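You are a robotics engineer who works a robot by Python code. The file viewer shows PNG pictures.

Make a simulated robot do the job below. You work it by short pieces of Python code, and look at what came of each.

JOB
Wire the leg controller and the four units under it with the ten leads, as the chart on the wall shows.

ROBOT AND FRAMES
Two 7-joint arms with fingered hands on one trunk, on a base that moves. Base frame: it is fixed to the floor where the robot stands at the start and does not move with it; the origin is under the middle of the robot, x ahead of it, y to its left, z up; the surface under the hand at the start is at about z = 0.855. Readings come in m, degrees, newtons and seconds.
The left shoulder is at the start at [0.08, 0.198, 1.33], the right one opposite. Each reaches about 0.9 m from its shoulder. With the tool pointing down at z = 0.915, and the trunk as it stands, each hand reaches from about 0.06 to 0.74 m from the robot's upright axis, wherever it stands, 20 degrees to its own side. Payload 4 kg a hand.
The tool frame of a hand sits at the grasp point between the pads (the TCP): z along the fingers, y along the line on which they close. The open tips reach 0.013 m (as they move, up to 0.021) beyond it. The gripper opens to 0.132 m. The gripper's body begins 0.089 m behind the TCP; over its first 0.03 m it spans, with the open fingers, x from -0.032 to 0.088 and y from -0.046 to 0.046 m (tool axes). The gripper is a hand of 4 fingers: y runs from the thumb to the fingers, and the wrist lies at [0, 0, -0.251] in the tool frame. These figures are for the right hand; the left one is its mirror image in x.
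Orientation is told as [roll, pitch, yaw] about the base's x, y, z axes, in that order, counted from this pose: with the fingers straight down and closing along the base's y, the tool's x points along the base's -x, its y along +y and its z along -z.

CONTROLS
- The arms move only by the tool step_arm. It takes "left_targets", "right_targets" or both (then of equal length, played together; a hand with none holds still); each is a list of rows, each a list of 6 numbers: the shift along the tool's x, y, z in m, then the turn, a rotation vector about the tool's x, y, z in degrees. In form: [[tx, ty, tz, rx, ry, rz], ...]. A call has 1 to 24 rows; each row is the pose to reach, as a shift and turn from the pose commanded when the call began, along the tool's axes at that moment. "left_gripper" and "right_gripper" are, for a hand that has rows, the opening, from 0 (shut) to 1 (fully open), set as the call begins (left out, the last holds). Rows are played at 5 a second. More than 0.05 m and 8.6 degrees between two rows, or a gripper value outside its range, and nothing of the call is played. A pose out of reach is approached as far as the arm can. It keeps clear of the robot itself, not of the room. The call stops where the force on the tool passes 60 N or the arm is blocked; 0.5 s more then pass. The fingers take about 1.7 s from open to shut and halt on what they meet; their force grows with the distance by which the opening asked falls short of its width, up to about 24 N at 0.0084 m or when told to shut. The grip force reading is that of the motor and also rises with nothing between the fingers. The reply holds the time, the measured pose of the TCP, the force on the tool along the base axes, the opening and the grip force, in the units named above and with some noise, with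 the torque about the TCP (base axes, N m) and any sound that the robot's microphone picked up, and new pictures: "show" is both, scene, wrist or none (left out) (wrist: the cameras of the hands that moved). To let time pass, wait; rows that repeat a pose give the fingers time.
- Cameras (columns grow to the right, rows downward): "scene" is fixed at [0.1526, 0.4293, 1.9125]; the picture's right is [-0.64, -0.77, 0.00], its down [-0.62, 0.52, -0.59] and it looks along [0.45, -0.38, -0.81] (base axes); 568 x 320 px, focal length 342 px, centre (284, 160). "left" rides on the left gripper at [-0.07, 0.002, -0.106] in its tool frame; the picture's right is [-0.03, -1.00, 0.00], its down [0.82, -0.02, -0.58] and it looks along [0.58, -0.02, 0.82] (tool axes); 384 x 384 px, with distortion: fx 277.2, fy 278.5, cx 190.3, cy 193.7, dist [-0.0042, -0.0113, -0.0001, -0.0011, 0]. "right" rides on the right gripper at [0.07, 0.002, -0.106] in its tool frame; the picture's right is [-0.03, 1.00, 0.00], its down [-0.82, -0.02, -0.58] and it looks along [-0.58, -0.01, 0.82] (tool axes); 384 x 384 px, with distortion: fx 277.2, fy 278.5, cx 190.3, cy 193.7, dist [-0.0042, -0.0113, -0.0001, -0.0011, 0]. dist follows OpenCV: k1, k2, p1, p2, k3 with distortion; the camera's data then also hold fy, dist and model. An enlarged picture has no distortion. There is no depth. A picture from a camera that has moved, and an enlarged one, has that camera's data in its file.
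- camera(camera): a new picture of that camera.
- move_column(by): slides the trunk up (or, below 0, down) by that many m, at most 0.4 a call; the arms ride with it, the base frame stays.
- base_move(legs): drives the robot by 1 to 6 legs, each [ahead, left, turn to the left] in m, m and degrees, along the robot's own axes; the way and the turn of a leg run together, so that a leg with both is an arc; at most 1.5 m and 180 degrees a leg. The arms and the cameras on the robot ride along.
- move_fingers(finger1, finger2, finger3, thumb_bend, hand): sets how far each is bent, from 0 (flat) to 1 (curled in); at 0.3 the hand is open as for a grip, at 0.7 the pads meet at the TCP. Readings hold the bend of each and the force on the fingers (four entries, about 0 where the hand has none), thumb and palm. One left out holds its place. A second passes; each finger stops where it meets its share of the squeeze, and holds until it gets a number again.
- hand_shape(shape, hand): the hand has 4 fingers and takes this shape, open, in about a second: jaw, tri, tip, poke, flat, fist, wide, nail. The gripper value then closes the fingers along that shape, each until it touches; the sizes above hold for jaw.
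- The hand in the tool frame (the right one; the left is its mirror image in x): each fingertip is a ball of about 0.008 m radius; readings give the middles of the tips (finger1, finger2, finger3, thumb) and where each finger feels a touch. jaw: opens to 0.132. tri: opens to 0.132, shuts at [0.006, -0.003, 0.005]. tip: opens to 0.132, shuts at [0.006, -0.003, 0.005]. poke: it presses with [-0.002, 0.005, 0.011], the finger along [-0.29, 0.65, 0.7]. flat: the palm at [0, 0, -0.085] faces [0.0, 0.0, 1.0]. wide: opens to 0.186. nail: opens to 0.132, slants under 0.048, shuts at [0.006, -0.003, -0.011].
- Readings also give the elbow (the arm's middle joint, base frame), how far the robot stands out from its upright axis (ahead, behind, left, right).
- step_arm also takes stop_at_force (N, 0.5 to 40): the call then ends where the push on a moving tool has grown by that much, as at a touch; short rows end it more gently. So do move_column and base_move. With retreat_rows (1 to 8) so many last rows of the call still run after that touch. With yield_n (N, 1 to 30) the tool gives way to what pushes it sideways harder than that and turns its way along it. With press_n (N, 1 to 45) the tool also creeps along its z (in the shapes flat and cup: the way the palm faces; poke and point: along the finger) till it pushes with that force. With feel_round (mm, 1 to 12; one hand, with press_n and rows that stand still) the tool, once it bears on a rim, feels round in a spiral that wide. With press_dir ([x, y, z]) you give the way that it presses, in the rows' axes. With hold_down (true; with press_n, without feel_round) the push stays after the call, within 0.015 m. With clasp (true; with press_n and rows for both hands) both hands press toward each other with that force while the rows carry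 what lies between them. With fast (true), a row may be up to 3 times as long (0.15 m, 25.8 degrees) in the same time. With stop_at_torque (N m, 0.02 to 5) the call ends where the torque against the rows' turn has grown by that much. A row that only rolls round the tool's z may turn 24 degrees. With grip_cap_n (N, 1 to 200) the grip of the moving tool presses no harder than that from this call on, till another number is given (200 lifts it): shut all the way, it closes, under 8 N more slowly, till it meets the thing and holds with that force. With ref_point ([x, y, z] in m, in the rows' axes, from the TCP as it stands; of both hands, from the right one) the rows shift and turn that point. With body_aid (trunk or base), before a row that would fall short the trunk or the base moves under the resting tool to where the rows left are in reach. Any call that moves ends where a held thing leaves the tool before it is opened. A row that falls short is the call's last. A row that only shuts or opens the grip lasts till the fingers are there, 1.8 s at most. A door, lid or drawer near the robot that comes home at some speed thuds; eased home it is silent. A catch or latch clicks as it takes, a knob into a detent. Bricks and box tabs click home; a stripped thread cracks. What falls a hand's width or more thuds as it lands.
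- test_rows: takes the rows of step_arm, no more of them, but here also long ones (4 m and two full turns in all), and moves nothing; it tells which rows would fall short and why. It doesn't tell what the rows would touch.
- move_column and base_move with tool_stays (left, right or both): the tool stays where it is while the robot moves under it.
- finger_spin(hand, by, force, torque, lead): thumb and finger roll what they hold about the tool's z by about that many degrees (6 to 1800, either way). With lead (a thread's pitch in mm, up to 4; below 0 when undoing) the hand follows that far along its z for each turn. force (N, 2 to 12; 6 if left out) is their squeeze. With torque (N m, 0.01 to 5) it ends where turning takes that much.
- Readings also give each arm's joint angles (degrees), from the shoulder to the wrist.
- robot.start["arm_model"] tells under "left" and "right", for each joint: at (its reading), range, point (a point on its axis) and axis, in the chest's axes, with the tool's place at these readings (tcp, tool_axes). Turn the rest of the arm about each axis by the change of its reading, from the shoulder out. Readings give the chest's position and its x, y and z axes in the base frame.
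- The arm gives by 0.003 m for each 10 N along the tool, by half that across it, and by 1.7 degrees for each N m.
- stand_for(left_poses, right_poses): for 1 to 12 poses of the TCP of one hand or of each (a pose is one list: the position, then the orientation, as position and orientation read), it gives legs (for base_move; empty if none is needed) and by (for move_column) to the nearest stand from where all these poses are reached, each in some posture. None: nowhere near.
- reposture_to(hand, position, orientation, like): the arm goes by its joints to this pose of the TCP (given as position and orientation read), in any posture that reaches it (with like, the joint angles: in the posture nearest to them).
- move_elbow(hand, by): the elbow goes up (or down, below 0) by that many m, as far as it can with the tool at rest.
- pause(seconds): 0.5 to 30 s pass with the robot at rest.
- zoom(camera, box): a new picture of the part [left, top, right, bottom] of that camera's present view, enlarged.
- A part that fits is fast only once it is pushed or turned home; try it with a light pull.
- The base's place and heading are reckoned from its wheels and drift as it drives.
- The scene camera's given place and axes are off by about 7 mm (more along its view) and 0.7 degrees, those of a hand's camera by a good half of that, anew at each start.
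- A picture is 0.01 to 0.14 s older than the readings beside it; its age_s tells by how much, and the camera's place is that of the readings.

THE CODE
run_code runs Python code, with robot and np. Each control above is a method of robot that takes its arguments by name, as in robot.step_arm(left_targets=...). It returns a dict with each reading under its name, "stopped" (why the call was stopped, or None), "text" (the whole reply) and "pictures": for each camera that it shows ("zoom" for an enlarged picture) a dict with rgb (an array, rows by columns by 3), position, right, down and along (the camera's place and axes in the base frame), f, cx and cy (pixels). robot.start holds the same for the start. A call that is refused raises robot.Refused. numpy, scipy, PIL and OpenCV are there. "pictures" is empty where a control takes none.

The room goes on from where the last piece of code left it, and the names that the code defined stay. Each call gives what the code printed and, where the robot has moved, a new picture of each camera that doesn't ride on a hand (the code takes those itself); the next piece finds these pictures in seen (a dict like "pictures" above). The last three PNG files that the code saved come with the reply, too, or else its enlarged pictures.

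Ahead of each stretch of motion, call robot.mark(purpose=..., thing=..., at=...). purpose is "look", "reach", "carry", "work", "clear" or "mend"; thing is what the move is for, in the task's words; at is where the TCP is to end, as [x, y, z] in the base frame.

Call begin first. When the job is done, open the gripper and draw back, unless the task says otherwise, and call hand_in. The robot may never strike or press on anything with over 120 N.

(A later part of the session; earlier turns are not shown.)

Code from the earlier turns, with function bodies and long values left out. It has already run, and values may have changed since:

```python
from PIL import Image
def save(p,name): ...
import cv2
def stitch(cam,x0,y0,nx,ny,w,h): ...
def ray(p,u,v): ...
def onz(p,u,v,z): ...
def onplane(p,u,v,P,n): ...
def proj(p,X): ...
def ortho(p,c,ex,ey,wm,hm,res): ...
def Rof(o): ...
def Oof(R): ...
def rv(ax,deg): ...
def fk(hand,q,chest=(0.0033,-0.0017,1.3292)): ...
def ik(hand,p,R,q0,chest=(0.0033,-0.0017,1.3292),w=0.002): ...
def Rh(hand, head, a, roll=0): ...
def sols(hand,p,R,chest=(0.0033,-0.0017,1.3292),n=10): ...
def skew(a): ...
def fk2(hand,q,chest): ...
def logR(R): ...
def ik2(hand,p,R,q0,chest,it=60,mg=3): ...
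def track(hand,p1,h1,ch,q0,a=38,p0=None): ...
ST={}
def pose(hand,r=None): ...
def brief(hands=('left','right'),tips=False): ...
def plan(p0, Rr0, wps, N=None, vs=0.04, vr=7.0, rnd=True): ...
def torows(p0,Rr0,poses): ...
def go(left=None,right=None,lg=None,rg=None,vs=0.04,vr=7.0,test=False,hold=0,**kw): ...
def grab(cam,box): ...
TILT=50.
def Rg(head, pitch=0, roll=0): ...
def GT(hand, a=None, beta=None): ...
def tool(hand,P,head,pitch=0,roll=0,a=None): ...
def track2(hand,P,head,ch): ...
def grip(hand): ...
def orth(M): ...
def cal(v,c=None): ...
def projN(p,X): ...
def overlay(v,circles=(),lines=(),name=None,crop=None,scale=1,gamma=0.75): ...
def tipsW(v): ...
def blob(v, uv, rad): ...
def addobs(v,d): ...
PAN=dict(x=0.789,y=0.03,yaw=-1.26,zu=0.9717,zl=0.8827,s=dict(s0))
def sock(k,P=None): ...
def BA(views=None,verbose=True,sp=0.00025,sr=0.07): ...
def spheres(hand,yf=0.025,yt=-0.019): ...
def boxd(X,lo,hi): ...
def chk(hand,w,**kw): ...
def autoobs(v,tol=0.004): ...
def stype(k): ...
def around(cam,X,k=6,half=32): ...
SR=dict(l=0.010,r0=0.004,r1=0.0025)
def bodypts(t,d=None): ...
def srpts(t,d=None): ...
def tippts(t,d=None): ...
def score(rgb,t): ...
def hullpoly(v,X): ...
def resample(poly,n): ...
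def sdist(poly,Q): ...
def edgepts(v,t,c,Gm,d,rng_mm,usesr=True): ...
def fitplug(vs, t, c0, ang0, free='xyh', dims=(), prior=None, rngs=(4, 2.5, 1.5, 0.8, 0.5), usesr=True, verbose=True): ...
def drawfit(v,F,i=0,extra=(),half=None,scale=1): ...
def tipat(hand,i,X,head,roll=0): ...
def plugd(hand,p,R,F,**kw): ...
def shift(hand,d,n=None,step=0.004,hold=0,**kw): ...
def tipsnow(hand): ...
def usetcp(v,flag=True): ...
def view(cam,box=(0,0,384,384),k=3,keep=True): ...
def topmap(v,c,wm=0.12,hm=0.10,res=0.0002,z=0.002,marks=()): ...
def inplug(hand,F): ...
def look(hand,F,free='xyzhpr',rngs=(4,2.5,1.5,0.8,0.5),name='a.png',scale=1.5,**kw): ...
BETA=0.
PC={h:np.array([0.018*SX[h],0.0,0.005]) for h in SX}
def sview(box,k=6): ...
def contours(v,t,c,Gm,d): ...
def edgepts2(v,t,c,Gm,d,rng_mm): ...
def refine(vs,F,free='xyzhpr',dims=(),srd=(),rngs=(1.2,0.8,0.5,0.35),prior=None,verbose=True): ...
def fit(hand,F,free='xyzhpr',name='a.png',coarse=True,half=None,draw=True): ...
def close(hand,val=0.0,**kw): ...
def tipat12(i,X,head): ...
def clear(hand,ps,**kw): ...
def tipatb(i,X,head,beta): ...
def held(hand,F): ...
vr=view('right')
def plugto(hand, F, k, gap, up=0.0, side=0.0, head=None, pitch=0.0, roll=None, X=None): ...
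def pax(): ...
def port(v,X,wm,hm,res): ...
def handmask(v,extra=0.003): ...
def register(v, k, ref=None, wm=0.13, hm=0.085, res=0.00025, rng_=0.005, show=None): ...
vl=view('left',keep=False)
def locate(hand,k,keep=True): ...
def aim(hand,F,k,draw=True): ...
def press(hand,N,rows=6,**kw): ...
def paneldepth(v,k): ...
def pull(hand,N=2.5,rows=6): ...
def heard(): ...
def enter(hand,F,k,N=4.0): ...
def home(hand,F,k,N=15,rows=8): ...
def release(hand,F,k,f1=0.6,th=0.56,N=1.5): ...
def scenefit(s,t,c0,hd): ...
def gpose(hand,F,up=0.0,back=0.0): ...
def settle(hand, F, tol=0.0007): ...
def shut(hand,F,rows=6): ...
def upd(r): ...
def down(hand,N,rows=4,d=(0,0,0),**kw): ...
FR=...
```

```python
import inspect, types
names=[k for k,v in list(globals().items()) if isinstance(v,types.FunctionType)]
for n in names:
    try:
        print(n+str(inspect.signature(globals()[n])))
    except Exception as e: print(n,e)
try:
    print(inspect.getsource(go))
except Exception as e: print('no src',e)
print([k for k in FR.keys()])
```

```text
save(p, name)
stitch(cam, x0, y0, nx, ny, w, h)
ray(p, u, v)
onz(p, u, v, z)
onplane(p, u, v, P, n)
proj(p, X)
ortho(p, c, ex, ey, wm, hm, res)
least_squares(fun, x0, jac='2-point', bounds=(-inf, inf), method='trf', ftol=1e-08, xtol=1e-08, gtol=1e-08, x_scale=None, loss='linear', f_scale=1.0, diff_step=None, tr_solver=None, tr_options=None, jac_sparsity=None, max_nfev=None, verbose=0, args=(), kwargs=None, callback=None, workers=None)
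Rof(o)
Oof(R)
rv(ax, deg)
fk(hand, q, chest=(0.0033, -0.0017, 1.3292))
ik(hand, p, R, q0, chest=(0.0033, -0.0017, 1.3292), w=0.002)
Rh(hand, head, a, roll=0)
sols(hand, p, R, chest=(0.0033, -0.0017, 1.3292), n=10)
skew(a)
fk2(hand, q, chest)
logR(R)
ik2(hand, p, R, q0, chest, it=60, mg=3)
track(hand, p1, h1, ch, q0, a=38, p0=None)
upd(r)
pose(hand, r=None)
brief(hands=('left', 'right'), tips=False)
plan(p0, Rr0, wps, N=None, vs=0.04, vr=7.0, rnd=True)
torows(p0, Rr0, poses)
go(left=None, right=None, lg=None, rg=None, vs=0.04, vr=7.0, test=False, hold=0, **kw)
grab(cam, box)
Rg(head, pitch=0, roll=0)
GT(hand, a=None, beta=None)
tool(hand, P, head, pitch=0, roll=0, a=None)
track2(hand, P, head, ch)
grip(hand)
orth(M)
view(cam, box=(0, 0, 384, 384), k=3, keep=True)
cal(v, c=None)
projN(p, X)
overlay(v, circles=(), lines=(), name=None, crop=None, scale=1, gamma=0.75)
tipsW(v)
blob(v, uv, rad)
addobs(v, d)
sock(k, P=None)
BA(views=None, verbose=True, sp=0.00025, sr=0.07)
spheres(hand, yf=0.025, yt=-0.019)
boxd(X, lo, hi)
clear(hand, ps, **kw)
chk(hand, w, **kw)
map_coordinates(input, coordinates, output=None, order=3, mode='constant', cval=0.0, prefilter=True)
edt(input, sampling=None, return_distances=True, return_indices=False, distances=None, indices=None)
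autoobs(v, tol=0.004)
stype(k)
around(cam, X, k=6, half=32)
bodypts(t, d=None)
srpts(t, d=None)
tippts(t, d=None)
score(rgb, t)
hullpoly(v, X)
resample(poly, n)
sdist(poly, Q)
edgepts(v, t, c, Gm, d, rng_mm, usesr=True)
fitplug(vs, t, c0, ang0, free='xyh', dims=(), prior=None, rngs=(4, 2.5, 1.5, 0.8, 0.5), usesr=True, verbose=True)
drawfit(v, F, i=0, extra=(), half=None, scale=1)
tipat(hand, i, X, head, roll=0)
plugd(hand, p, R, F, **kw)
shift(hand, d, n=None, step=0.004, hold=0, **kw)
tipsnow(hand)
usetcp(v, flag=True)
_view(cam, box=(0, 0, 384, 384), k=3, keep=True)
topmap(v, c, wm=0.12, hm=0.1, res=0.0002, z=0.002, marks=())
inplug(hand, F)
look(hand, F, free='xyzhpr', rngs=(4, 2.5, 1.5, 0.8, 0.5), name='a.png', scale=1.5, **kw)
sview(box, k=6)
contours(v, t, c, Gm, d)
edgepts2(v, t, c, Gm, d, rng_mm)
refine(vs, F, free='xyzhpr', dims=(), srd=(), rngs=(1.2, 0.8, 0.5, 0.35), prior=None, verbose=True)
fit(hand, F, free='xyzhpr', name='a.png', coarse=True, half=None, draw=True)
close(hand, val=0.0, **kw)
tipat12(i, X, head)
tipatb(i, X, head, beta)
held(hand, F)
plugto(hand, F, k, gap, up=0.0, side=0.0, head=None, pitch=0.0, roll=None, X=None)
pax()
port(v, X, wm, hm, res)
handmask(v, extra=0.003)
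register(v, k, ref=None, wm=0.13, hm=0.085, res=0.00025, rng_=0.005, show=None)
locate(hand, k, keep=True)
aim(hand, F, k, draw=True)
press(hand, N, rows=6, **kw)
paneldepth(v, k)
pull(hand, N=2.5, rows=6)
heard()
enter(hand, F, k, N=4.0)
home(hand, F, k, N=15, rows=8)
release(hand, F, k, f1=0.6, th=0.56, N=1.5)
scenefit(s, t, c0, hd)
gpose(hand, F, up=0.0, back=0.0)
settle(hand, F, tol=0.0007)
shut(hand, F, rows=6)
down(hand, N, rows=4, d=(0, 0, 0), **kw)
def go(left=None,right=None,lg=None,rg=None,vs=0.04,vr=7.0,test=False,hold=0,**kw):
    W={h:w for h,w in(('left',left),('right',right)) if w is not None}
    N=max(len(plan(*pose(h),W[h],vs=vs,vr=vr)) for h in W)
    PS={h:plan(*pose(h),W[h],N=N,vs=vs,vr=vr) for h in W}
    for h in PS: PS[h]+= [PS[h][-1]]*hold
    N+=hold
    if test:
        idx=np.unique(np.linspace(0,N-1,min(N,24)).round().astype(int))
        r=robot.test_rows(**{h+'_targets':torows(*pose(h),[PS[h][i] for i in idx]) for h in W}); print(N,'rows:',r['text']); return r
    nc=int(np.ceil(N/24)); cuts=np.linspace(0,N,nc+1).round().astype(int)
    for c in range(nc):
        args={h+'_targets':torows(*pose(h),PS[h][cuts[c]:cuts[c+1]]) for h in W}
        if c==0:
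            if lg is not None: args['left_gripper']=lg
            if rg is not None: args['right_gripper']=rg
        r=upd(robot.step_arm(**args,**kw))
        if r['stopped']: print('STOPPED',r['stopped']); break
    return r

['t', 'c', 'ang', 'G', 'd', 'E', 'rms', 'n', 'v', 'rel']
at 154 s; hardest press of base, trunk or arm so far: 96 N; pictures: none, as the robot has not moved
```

```python
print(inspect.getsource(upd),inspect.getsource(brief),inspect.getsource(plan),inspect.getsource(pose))
print(PC,TILT,BETA,SR,PAN['yaw'],PAN['x'])
brief(tips=True)
S2=sview((60,20,440,300),k=4)
Image.fromarray(topmap(S2,(0.58,0.05),wm=0.95,hm=0.5,res=0.0006,z=0.0065)).save('a.png')
vl=view('left',k=2,keep=False); overlay(vl,name='b.png')
vr=view('right',k=2,keep=False); overlay(vr,name='c.png')
```

```text
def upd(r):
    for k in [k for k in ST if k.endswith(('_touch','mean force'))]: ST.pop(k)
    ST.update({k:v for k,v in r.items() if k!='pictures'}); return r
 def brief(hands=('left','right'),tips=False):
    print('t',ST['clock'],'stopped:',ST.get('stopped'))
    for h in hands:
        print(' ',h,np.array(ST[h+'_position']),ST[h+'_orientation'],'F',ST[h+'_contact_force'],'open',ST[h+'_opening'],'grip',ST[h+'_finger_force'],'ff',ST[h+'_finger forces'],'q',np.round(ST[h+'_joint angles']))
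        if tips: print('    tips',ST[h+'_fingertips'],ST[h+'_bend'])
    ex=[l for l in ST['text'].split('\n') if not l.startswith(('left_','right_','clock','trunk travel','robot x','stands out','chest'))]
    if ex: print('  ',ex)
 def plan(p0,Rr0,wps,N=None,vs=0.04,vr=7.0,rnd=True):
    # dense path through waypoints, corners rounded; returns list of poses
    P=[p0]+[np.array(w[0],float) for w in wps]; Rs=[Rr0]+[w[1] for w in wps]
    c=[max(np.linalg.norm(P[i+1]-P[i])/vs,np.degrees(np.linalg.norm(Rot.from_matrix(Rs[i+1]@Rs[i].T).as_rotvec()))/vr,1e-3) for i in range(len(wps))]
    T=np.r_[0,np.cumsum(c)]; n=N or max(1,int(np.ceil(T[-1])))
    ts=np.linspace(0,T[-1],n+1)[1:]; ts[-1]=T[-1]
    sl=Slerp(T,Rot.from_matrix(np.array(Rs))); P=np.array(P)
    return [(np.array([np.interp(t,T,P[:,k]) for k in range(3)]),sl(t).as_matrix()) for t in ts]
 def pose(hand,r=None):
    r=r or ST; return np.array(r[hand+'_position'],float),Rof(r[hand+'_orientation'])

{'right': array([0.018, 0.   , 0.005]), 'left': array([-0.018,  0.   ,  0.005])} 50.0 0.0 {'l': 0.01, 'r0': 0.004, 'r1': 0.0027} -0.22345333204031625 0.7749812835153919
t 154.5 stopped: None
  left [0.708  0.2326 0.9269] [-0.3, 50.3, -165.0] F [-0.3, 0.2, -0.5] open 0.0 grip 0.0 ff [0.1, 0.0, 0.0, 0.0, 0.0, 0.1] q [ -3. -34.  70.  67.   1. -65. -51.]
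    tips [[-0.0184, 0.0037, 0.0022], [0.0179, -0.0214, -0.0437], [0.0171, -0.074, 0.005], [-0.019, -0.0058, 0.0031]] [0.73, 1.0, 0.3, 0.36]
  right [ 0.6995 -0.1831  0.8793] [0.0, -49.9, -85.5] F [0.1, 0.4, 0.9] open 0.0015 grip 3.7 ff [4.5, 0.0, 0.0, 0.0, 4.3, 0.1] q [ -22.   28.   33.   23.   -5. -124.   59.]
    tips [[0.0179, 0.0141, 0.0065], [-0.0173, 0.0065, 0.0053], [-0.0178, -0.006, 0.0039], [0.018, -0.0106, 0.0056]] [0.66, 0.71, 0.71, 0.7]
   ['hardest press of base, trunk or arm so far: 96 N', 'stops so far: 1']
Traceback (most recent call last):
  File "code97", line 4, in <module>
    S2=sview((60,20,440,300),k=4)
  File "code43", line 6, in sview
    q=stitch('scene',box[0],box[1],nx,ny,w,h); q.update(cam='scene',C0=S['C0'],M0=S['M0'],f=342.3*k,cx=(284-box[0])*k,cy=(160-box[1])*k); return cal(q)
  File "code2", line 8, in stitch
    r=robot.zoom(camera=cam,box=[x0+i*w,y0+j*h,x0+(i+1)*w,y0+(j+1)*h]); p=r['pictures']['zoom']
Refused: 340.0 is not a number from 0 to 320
at 154 s; hardest press of base, trunk or arm so far: 96 N; pictures: 746_zoom.png, 747_zoom.png, 748_zoom.png
```

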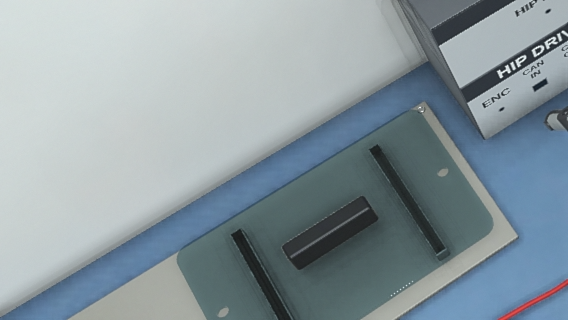

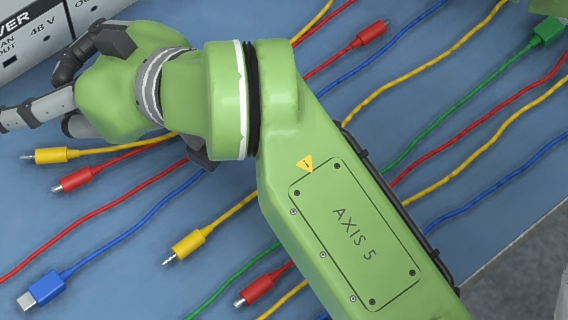

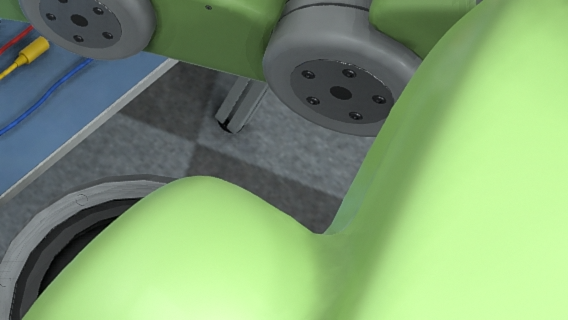

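```python
S2=sview((100,0,500,240),k=4)
Image.fromarray(topmap(S2,(0.60,0.05),wm=0.95,hm=0.45,res=0.0006,z=0.0065)).save('a.png')
vl=view('left',k=2,keep=False); overlay(vl,name='b.png')
vr=view('right',k=2,keep=False); overlay(vr,name='c.png')
```

```text
at 154 s; hardest press of base, trunk or arm so far: 96 N; pictures: a.png, b.png, c.png
```

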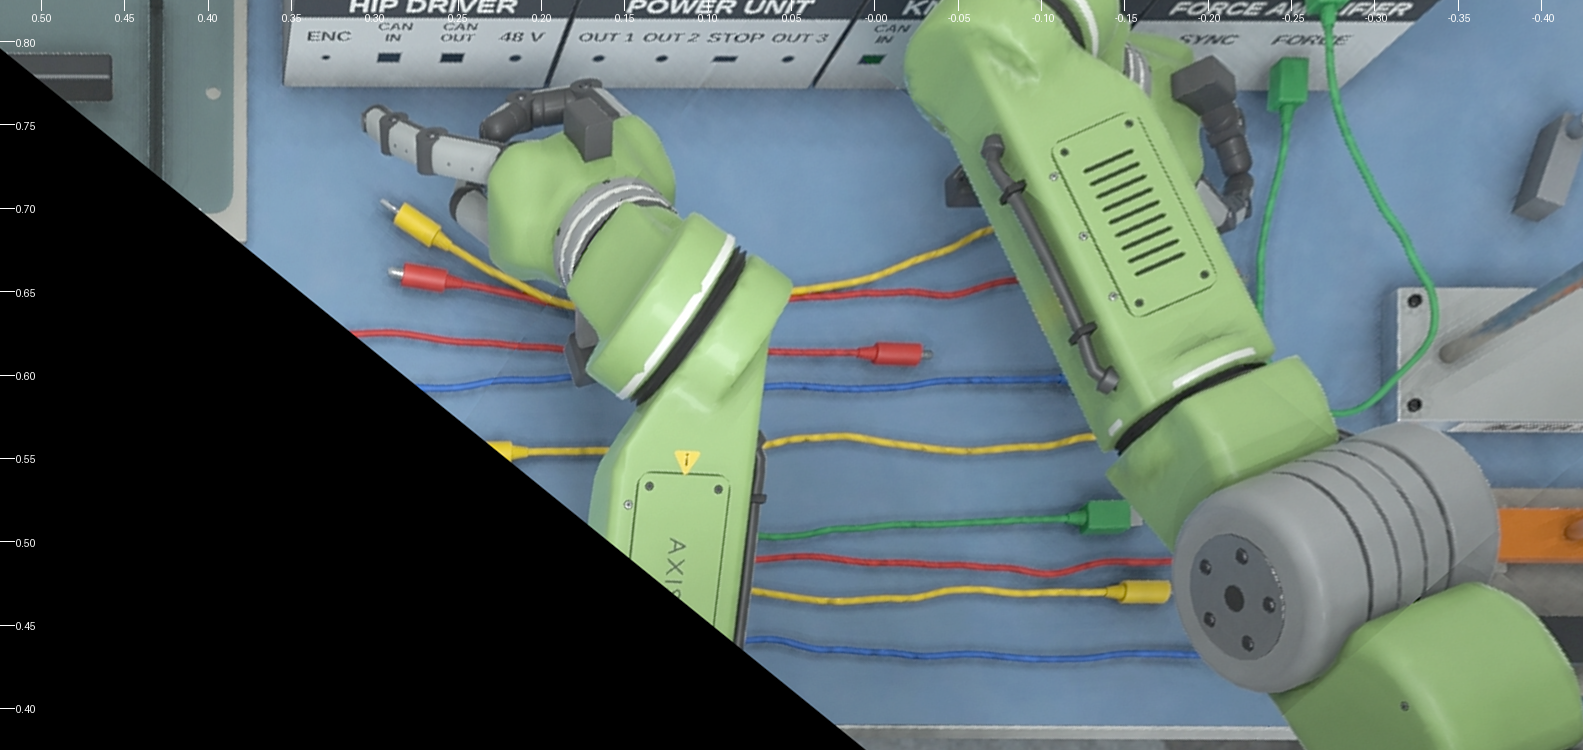

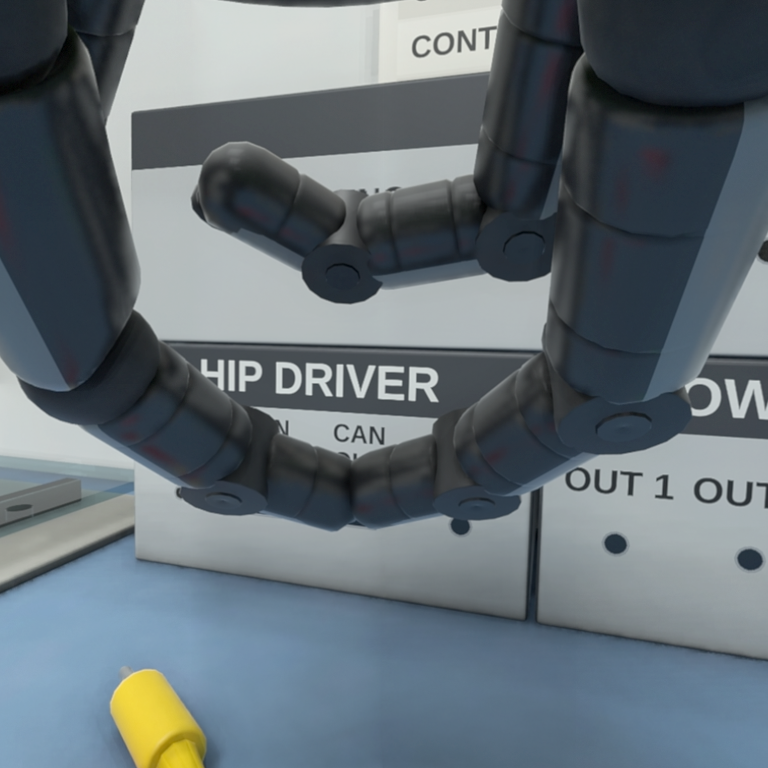

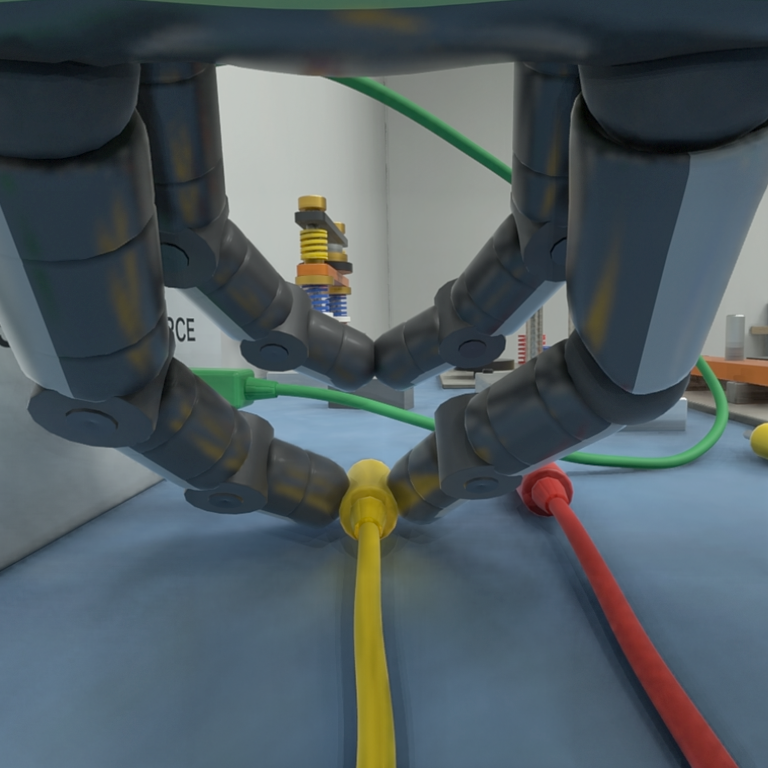

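```python
robot.mark(purpose='carry',thing='yellow plug for CONTROLLER SYNC',at=list(ST['right_position']))
upd(robot.move_fingers(finger3=0.3,finger2=1.0,hand='right')); brief(('right',),tips=True)
FR=fit('right',held('right',FR),coarse=False)
```

```text
t 155.6 stopped: None
  right [ 0.6995 -0.1831  0.8793] [0.1, -49.9, -85.5] F [0.0, 1.5, -0.2] open 0.0084 grip 4.3 ff [4.4, 0.1, 0.0, 0.0, 4.3, 0.1] q [ -22.   28.   33.   23.   -5. -124.   59.]
    tips [[0.0179, 0.0141, 0.0065], [-0.0174, -0.0042, 0.0003], [-0.0177, -0.0196, 0.0074], [0.018, -0.0106, 0.0056]] [0.66, 0.76, 0.62, 0.7]
   ['hardest press of base, trunk or arm so far: 96 N', 'stops so far: 1']
Y c [ 0.7023 -0.183   0.8573] hpr [-84.8   0.1  -0.1] {} {} med px 0.41 [[132, 54, 17]]
  pinch in plug mm [-7.9 -2.7  5. ] plug-in-hand hpr [ 0.6  0.2 -0.2] tips [[-6.5, 11.4, 4.2], [-7.5, -13.3, 4.6]]
at 156 s; hardest press of base, trunk or arm so far: 96 N; pictures: scene, a.png
```

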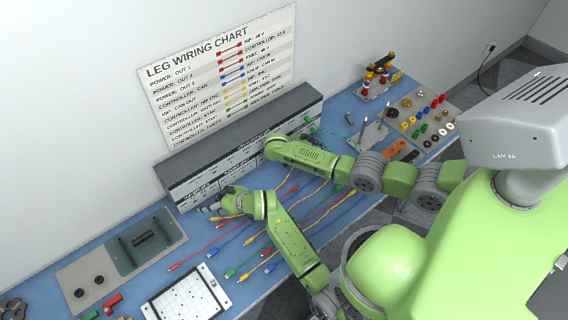

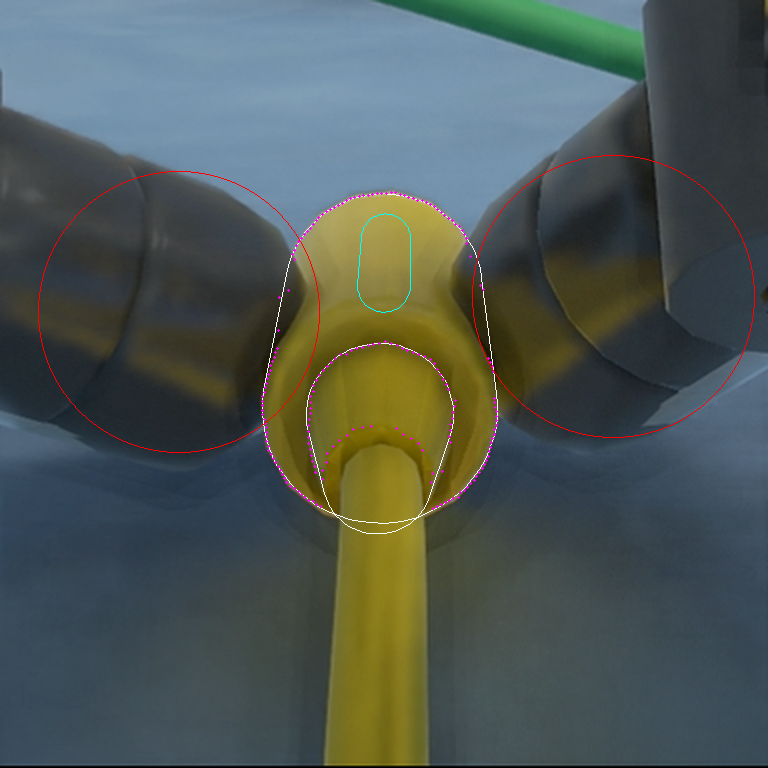

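```python
robot.mark(purpose='carry',thing='yellow plug for CONTROLLER SYNC',at=(pose('right')[0]+[0,0,0.01]).tolist())
shift('right',[0,0,0.010],n=2,grip_cap_n=8); brief(('right',),tips=True)
FR=fit('right',held('right',FR),coarse=False,draw=False)
upd(robot.move_fingers(finger3=0.3,finger2=1.0,hand='right')); brief(('right',),tips=True)
FR=fit('right',held('right',FR),coarse=False)
```

```text
t 157.1 stopped: None
  right [ 0.6982 -0.1821  0.8896] [0.1, -49.9, -85.5] F [0.4, 0.2, 0.0] open 0.0084 grip 4.4 ff [4.4, 0.1, 0.0, 0.1, 4.3, 0.0] q [ -22.   27.   35.   24.   -4. -125.   59.]
    tips [[0.0179, 0.0141, 0.0065], [-0.0188, -0.015, -0.0078], [-0.019, -0.0338, 0.0112], [0.018, -0.0106, 0.0056]] [0.66, 0.82, 0.53, 0.7]
   ["right joints allow a turn about the tool's z of: [110.0, -230.0]", 'hardest press of base, trunk or arm so far: 96 N', 'stops so far: 1']
Y c [ 0.701  -0.1824  0.8675] hpr [-84.7   0.5  -0.1] {} {} med px 0.38 [[143, 50, 21]]
  pinch in plug mm [-8.3 -2.7  5.2] plug-in-hand hpr [ 0.7  0.6 -0.2] tips [[-6.9, 11.4, 4.3], [-7.9, -13.3, 4.7]]
t 158.1 stopped: None
  right [ 0.6982 -0.1821  0.8896] [0.1, -49.9, -85.5] F [0.1, 0.2, -1.1] open 0.0084 grip 4.8 ff [4.5, 0.0, 0.0, 0.0, 4.2, 0.1] q [ -22.   27.   35.   24.   -4. -125.   59.]
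    tips [[0.0179, 0.0141, 0.0065], [-0.0177, -0.0164, -0.0106], [-0.0185, -0.0472, 0.0104], [0.018, -0.0106, 0.0056]] [0.66, 0.84, 0.46, 0.7]
   ['hardest press of base, trunk or arm so far: 96 N', 'stops so far: 1']
Y c [ 0.7011 -0.1826  0.8674] hpr [-84.7   0.6  -0.1] {} {} med px 0.36 [[140, 53, 20]]
  pinch in plug mm [-8.5 -2.7  5.3] plug-in-hand hpr [ 0.7  0.7 -0.2] tips [[-7.1, 11.4, 4.4], [-8.2, -13.3, 4.8]]
at 158 s; hardest press of base, trunk or arm so far: 96 N; pictures: scene, a.png
```

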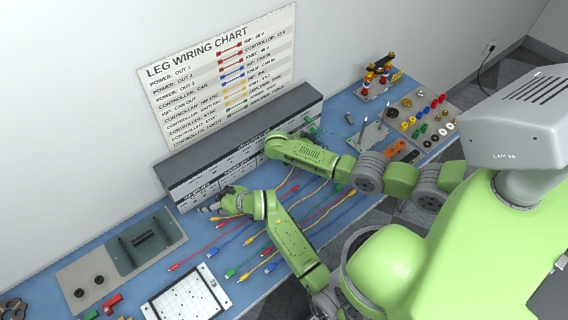

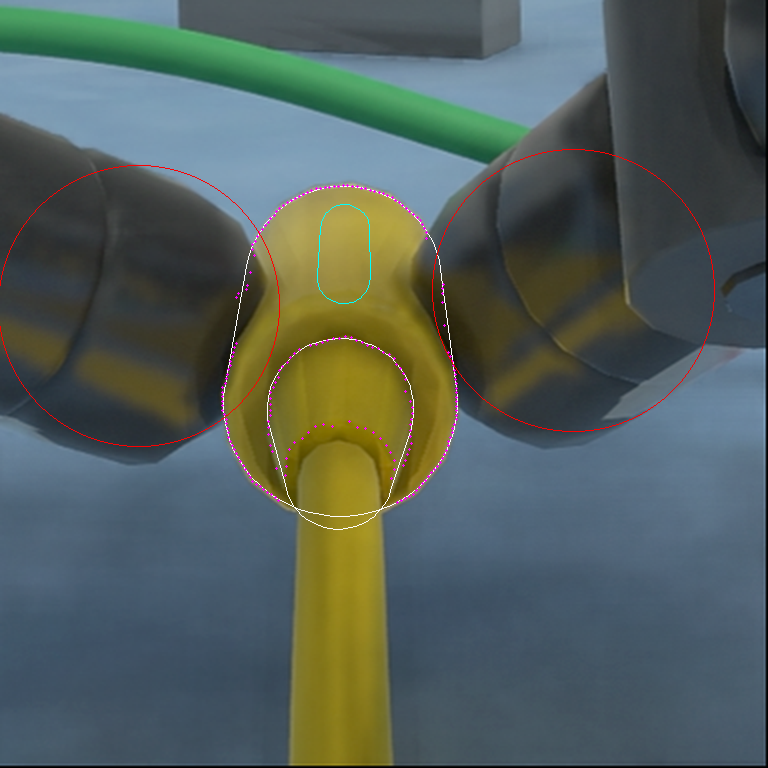

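```python
def snap(hand,F,box=None):
    if box is None:
        v=F['v']; u,w=proj(v,F['c']+F['G']@[-0.006,0,0]); u=(u-v['cx'])/v['k']+190.3; w=(w-v['cy'])/v['k']+193.7; box=[u-32,w-32,u+32,w+32]
    ims=[grab(hand,box)['rgb'].astype(np.float32) for _ in range(3)]
    im=np.mean(ims,0); s=score(im,F['t']); m=np.clip((s-0.25)/0.3,0,1)
    return box,im,m
bx,im0,m0=snap('right',FR)
upd(robot.move_fingers(finger3=0.3,finger2=1.0,hand='right')); brief(('right',),tips=True)
_,im1,m1=snap('right',FR,bx)
def shiftof(a,b):
    g=lambda x:cv2.GaussianBlur(x,(0,0),1.5)
    w=np.eye(2,3,dtype=np.float32); cc,w=cv2.findTransformECC(g(a),g(b),w,cv2.MOTION_TRANSLATION,(3,100,1e-6)); return w[:,2].round(2),round(float(cc),3)
print(shiftof(m0,m1),'px per mm',277.2*6/125, m0.sum(),m1.sum())
FR=fit('right',held('right',FR),coarse=False,draw=False)
Image.fromarray(np.hstack([im0,im1,np.clip(128+3*(im1-im0),0,255)]).astype(np.uint8)).rotate(180).save('a.png')
```

```text
t 159.0 stopped: None
  right [ 0.6982 -0.1821  0.8896] [0.1, -49.9, -85.5] F [-0.3, -0.4, -0.1] open 0.0084 grip 4.6 ff [4.5, 0.0, 0.0, 0.0, 4.4, 0.0] q [ -22.   27.   35.   24.   -4. -125.   59.]
    tips [[0.0179, 0.0141, 0.0065], [-0.0179, -0.0188, -0.0147], [-0.0179, -0.0609, 0.0089], [0.018, -0.0106, 0.0056]] [0.66, 0.86, 0.38, 0.7]
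   ['hardest press of base, trunk or arm so far: 96 N', 'stops so far: 1']
(array([0.45, 0.02], dtype=float32), 0.999) px per mm 13.305599999999998 53400.664 53424.03
Y c [ 0.7011 -0.1825  0.8675] hpr [-84.8   0.5  -0.1] {} {} med px 0.40 [[141, 53, 21]]
  pinch in plug mm [-8.4 -2.8  5.2] plug-in-hand hpr [ 0.6  0.6 -0.2] tips [[-7.1, 11.3, 4.4], [-8.1, -13.4, 4.8]]
at 159 s; hardest press of base, trunk or arm so far: 96 N; pictures: scene, a.png
```

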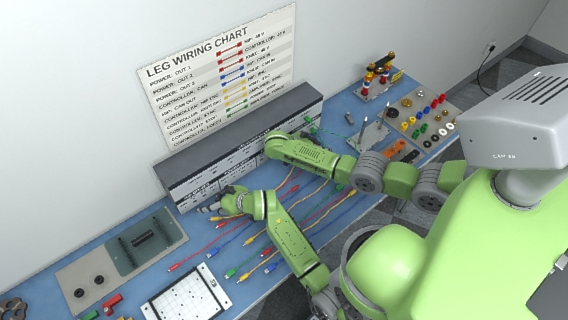

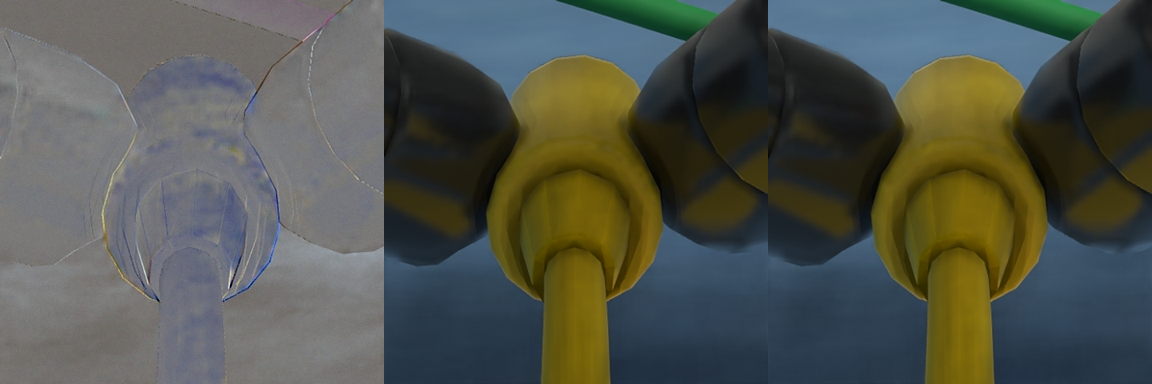

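```python
s=sview((190,190,260,250),k=6)
FL=scenefit(s,'Y',(0.691,0.273),55)
F1=scenefit(s,'R',(0.6575,0.272),81)
Image.fromarray(topmap(s,(0.68,0.26),wm=0.16,hm=0.12,res=0.0002,z=0.0065)).save('a.png')
w=[gpose('left',FL,up=0.035,back=0.005),gpose('left',FL)]
go(left=w,test=True); chk('left',w)
for h in('left','right'): print(h,ST[h+'_elbow'],pose(h)[0]+pose(h)[1]@[0,0,-0.251])
p,R=w[-1]; print('left wrist at pick',p+R@[0,0,-0.251])
print(plugd('left',p,R,F1,yf=0.025,yt=-0.010))
```

```text
Y c [0.6905 0.2748 0.8565] head/pitch/roll [56.  0.  0.] {} med px 0.18 [168]
R c [0.6586 0.2707 0.8565] head/pitch/roll [80.4  0.   0. ] {} med px 0.17 [170]
7 rows: every row is in reach
left fingertips at the last pose, as now bent (base frame): [[0.688, 0.263, 0.863], [0.659, 0.268, 0.92], [0.637, 0.328, 0.889], [0.679, 0.269, 0.862]]
left clearance mm {'table': (2.3, 'f1_0')}
left [0.2136, 0.1949, 1.0517] [0.5218 0.1813 1.0872]
right [0.3994, -0.1041, 1.1097] [0.6827 0.0093 1.0513]
left wrist at pick [0.5826 0.115  1.0386]
[(-3.3, 'th_0'), (6.9, 'th_0'), (0.6, 'th_0')]
at 159 s; hardest press of base, trunk or arm so far: 96 N; pictures: scene, a.png
```

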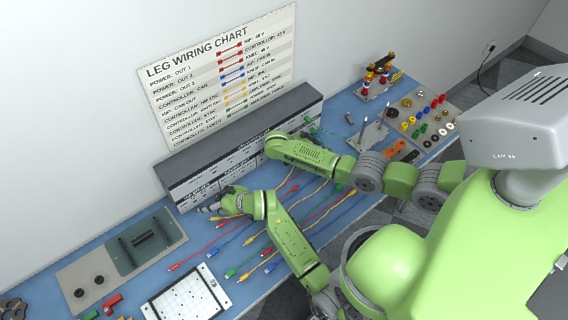

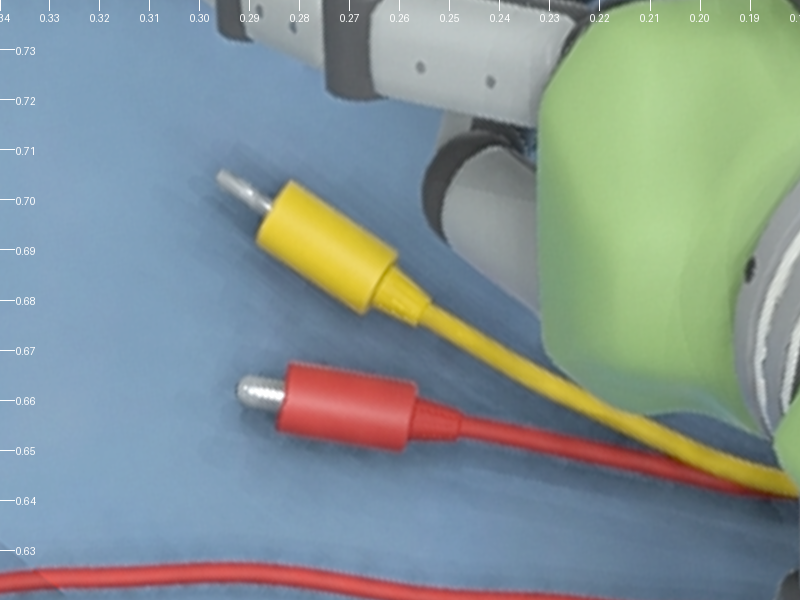

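```python
robot.mark(purpose='carry',thing='yellow plug for CONTROLLER SYNC',at=(pose('right')[0]+[0.003,0,0.005]).tolist())
p,R=pose('right')
upd(robot.step_arm(right_targets=[np.r_[R.T@[0.003,0,0.005],0,0,0].tolist()],left_targets=[[0,0,0,0,0,0]],left_gripper=0.25,grip_cap_n=200)); brief(tips=True)
upd(robot.move_fingers(finger3=0.38,finger2=1.0,hand='right')); brief(tips=True)
_,im1,m1=snap('right',FR,bx); print(shiftof(m0,m1))
```

```text
t 160.4 stopped: None
  left [0.7084 0.2319 0.9287] [-0.3, 50.3, -165.0] F [-0.3, -0.1, -0.5] open 0.0695 grip 6.3 ff [0.0, 0.0, 0.1, 0.1, 0.0, 0.0] q [ -3. -34.  70.  67.   1. -65. -51.]
    tips [[-0.0181, 0.0243, 0.0048], [0.0183, 0.0238, 0.0049], [0.0177, -0.0321, 0.0044], [-0.0185, -0.0685, 0.0054]] [0.6, 0.6, 0.56, 0.36]
  right [ 0.7008 -0.1835  0.8954] [0.0, -49.9, -85.5] F [0.3, 0.4, 0.4] open 0.0084 grip 4.2 ff [4.6, 0.0, 0.1, 0.1, 4.4, 0.0] q [ -22.   28.   35.   24.   -4. -126.   59.]
    tips [[0.0179, 0.0141, 0.0065], [-0.0179, -0.0215, -0.0242], [-0.0179, -0.0742, 0.0046], [0.018, -0.0106, 0.0056]] [0.66, 0.9, 0.3, 0.7]
   ["left joints allow a turn about the tool's z of: [120.0, -220.0]", "right joints allow a turn about the tool's z of: [110.0, -230.0]", 'hardest press of base, trunk or arm so far: 96 N', 'stops so far: 1']
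t 162.0 stopped: None
  left [0.7085 0.2318 0.9286] [-0.3, 50.3, -165.0] F [0.0, -0.7, -0.1] open 0.0335 grip 0.0 ff [0.0, 0.0, 0.0, 0.0, 0.0, 0.0] q [ -3. -34.  70.  67.   1. -65. -51.]
    tips [[-0.0181, 0.0243, 0.0048], [0.0183, 0.0238, 0.0049], [0.0173, -0.0234, 0.0049], [-0.019, -0.0249, 0.0051]] [0.61, 0.6, 0.6, 0.59]
  right [ 0.7008 -0.1835  0.8954] [0.0, -49.9, -85.5] F [0.2, -0.3, -0.4] open 0.009 grip 4.0 ff [4.4, 0.0, 0.1, 0.0, 4.3, 0.0] q [ -22.   28.   35.   24.   -4. -126.   59.]
    tips [[0.0179, 0.0141, 0.0065], [-0.0173, -0.0229, -0.0359], [-0.0174, -0.068, 0.0048], [0.018, -0.0106, 0.0056]] [0.67, 0.96, 0.34, 0.36]
   ['hardest press of base, trunk or arm so far: 96 N', 'stops so far: 1']
(array([-2.36,  0.64], dtype=float32), 0.872)
at 162 s; hardest press of base, trunk or arm so far: 96 N; pictures: scene, 803_zoom.png, 804_zoom.png, 805_zoom.png
```

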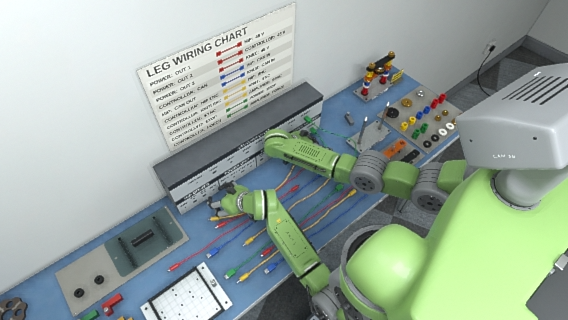

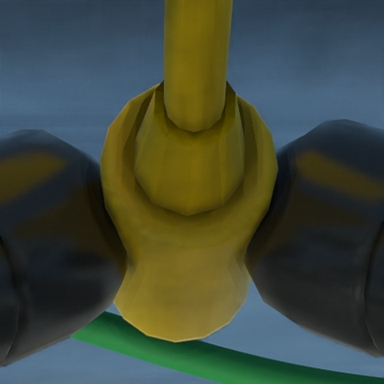

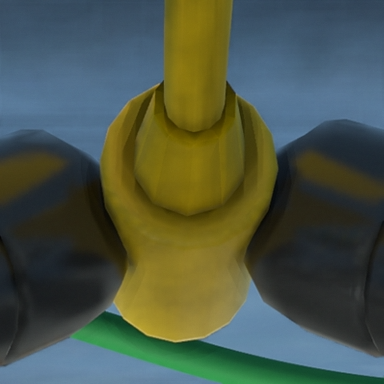

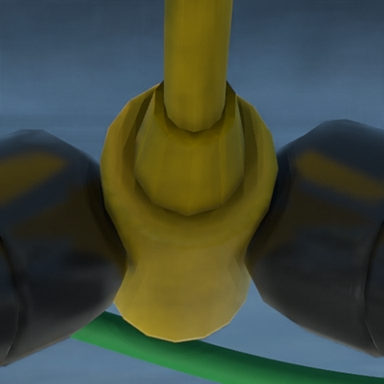

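```python
w=[tool('right',(0.712,-0.172,0.892),-60),tool('right',(0.722,-0.168,0.897),-25)]
chk('right',w); go(right=w,test=True)
robot.mark(purpose='carry',thing='yellow plug for CONTROLLER SYNC',at=w[-1][0].tolist())
upd(robot.move_fingers(finger3=1.0,finger2=1.0,hand='right')); brief(('right',),tips=True)
go(right=w,left=[pose('left')],lg=0.028,vr=6); brief(tips=True)
FR=fit('right',held('right',FR),coarse=False,name='b.png')
s=sview((190,170,280,250),k=6)
Image.fromarray(topmap(s,(0.68,0.22),wm=0.19,hm=0.12,res=0.0002,z=0.0065)).save('a.png')
```

```text
right clearance mm {'panel': (15.6, 'f1_1'), 'table': (21.5, 'f1_0')}
9 rows: every row is in reach
right fingertips at the last pose, as now bent (base frame): [[0.73, -0.155, 0.896], [0.706, -0.185, 0.95], [0.715, -0.239, 0.924], [0.72, -0.177, 0.896]]
t 163.3 stopped: None
  right [ 0.7008 -0.1835  0.8954] [0.0, -49.9, -85.5] F [0.7, 0.1, 1.0] open 0.009 grip 4.7 ff [4.7, 0.0, 0.0, 0.0, 4.7, 0.0] q [ -22.   28.   35.   24.   -4. -126.   59.]
    tips [[0.0179, 0.0141, 0.0065], [-0.0172, -0.0221, -0.0442], [-0.0178, -0.0198, 0.0047], [0.018, -0.0106, 0.0056]] [0.66, 1.0, 0.62, 0.35]
   ['hardest press of base, trunk or arm so far: 96 N', 'stops so far: 1']
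t 166.3 stopped: None
  left [0.7085 0.2316 0.9287] [-0.3, 50.3, -165.0] F [0.9, -1.0, 1.0] open 0.0038 grip 0.0 ff [0.0, 0.1, 0.1, 0.0, 0.0, 0.1] q [ -3. -34.  70.  67.   1. -65. -51.]
    tips [[-0.0187, 0.009, 0.0053], [0.018, 0.0102, 0.0059], [0.0179, -0.0093, 0.0053], [-0.019, -0.0099, 0.0049]] [0.69, 0.69, 0.69, 0.69]
  right [ 0.73   -0.1707  0.9125] [0.1, -50.2, -25.1] F [0.6, 0.1, 0.2] open 0.0088 grip 4.6 ff [4.8, 0.0, 0.1, 0.0, 4.5, 0.1] q [-16. -17.  57.  64. -12. -77. -24.]
    tips [[0.0179, 0.0141, 0.0065], [-0.0172, -0.0221, -0.0442], [-0.0178, -0.0123, 0.0029], [0.018, -0.0106, 0.0056]] [0.66, 1.0, 0.68, 0.35]
   ["left joints allow a turn about the tool's z of: [120.0, -220.0]", "right joints allow a turn about the tool's z of: [190.0, -150.0]", 'hardest press of base, trunk or arm so far: 96 N', 'stops so far: 1']
Y c [ 0.7313 -0.1687  0.8908] hpr [-27.3   4.   -0.1] {} {} med px 0.30 [[143, 51, 20]]
  pinch in plug mm [-7.5 -2.7  5.2] plug-in-hand hpr [-2.3  3.8 -0.2] tips [[-7.0, 11.4, 4.3], [-6.7, -13.3, 4.7]]
at 166 s; hardest press of base, trunk or arm so far: 96 N; pictures: scene, b.png, a.png
```

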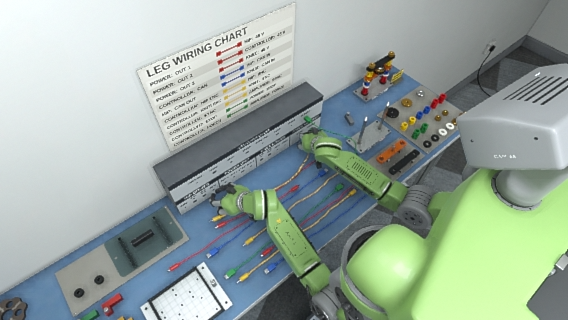

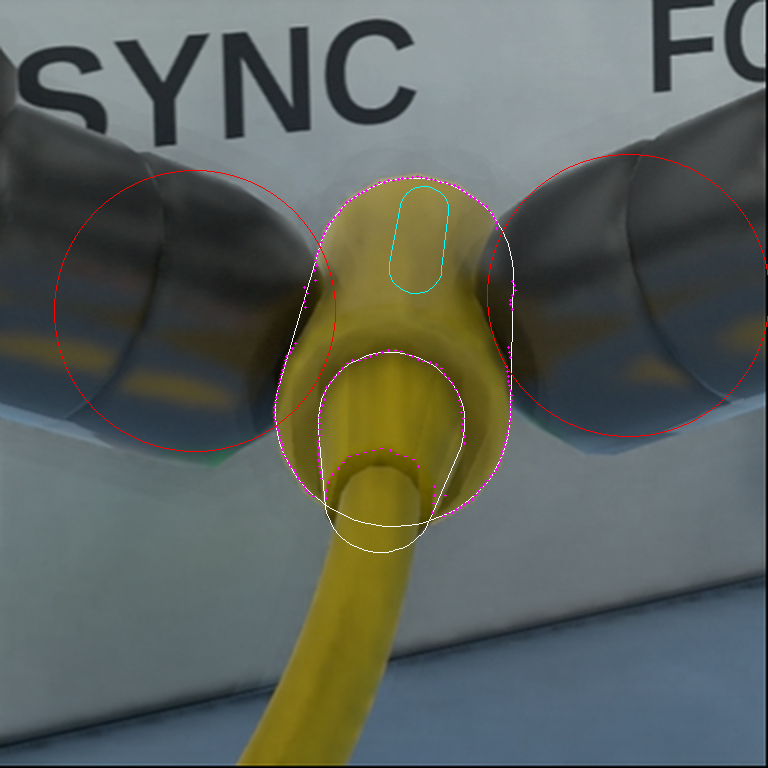

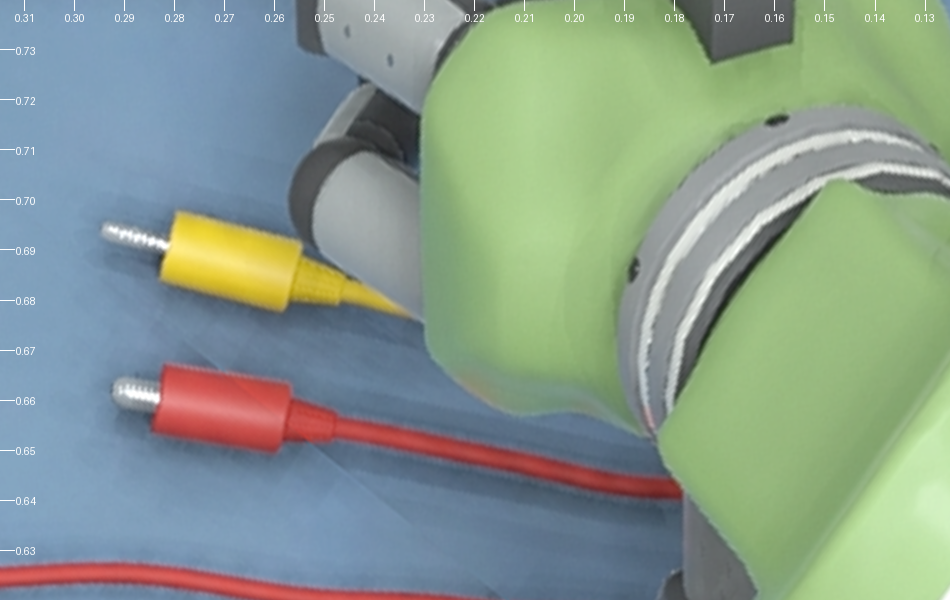

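```python
k='c_sync'
w=[tool('right',(0.706,-0.156,0.94),-25),tool('right',(0.698,-0.150,1.005),-20),plugto('right',FR,k,0.045,up=-0.003)]
chk('right',w); go(right=w,test=True)
robot.mark(purpose='carry',thing='yellow plug to CONTROLLER SYNC',at=w[-1][0].tolist())
upd(robot.move_fingers(finger3=1.0,hand='right')); brief(('right',),tips=True)
upd(robot.move_fingers(finger1=0.57,finger2=1.0,finger3=0.42,hand='left')); brief(tips=True)
go(right=w,vs=0.03,vr=6); brief(tips=True)
FR=aim('right',FR,k)
s=sview((190,170,280,250),k=6)
Image.fromarray(topmap(s,(0.68,0.22),wm=0.19,hm=0.12,res=0.0002,z=0.0065)).save('b.png')
```

```text
right clearance mm {}
7 rows: every row is in reach
right fingertips at the last pose, as now bent (base frame): [[0.695, -0.117, 0.973], [0.685, -0.154, 1.033], [0.719, -0.144, 1.001], [0.696, -0.141, 0.973]]
t 167.4 stopped: None
  right [ 0.7297 -0.1707  0.9123] [-0.1, -50.1, -25.1] F [-0.1, 0.1, -1.2] open 0.0088 grip 4.7 ff [4.7, 0.0, 0.0, 0.0, 4.5, 0.0] q [-16. -17.  57.  64. -12. -77. -24.]
    tips [[0.0179, 0.0141, 0.0065], [-0.0179, -0.019, -0.0427], [-0.0186, 0.01, -0.0117], [0.018, -0.0106, 0.0056]] [0.66, 0.99, 0.81, 0.35]
   ['hardest press of base, trunk or arm so far: 96 N', 'stops so far: 1']
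t 168.7 stopped: None
  left [0.7084 0.2315 0.9287] [-0.3, 50.3, -165.0] F [-0.1, 0.3, -0.2] open 0.0252 grip 0.1 ff [0.0, 0.0, 0.1, 0.0, 0.0, 0.0] q [ -3. -34.  70.  67.   1. -65. -51.]
    tips [[-0.0178, 0.0299, 0.0049], [0.0178, -0.0187, -0.0157], [0.0176, -0.0452, 0.0071], [-0.019, -0.0099, 0.0049]] [0.56, 0.86, 0.47, 0.69]
  right [ 0.7297 -0.1707  0.9123] [-0.1, -50.1, -25.1] F [-0.2, 0.0, -0.2] open 0.0088 grip 4.7 ff [4.6, 0.0, 0.1, 0.1, 4.4, 0.0] q [-16. -17.  57.  64. -12. -77. -24.]
    tips [[0.0179, 0.0141, 0.0065], [-0.0175, -0.0182, -0.0425], [-0.0186, 0.0105, -0.0114], [0.018, -0.0106, 0.0056]] [0.66, 0.99, 0.82, 0.35]
   ['hardest press of base, trunk or arm so far: 96 N', 'stops so far: 1']
t 170.9 stopped: None
  left [0.7084 0.2314 0.9287] [-0.3, 50.3, -165.0] F [0.0, -0.1, -1.2] open 0.0252 grip 0.0 ff [0.0, 0.0, 0.0, 0.0, 0.0, 0.1] q [ -3. -34.  70.  67.   1. -65. -51.]
    tips [[-0.0178, 0.0299, 0.0049], [0.019, -0.0225, -0.044], [0.0174, -0.0539, 0.0061], [-0.019, -0.0099, 0.0049]] [0.56, 1.0, 0.42, 0.36]
  right [ 0.7031 -0.1324  0.989 ] [0.4, -46.2, 2.1] F [0.8, 0.0, -0.9] open 0.0088 grip 4.3 ff [4.5, 0.1, 0.1, 0.0, 4.2, 0.0] q [-10. -28.  69.  76.  19. -84. -59.]
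    tips [[0.0179, 0.0141, 0.0065], [-0.0175, -0.0182, -0.0425], [-0.0186, 0.0105, -0.0114], [0.018, -0.0106, 0.0056]] [0.66, 0.99, 0.82, 0.35]
   ["right joints allow a turn about the tool's z of: [230.0, -110.0]", 'hardest press of base, trunk or arm so far: 96 N', 'stops so far: 1']
Y c [ 0.7005 -0.1301  0.9677] hpr [ 0.3  1.8 -0.1] {} {} med px 0.43 [[135, 54, 22]]
  pinch in plug mm [-6.1 -2.6  5. ] plug-in-hand hpr [-2.1  5.7 -0.2] tips [[-5.5, 11.5, 4.1], [-5.3, -13.2, 4.5]]
  c_sync offset [0.92 1.39] seen {'k_canout': [0.74, 1.9], 'k_48': [0.72, 1.81], 'k_enc': [1.0, 1.79], 'a_sync': [1.13, 1.68]}
  tip rel. socket (in, left, up) mm [-46.85  -0.68  -0.37] plug hpr [ 0.5  1.8 -0.1]
at 171 s; hardest press of base, trunk or arm so far: 96 N; pictures: scene, a.png, b.png
```

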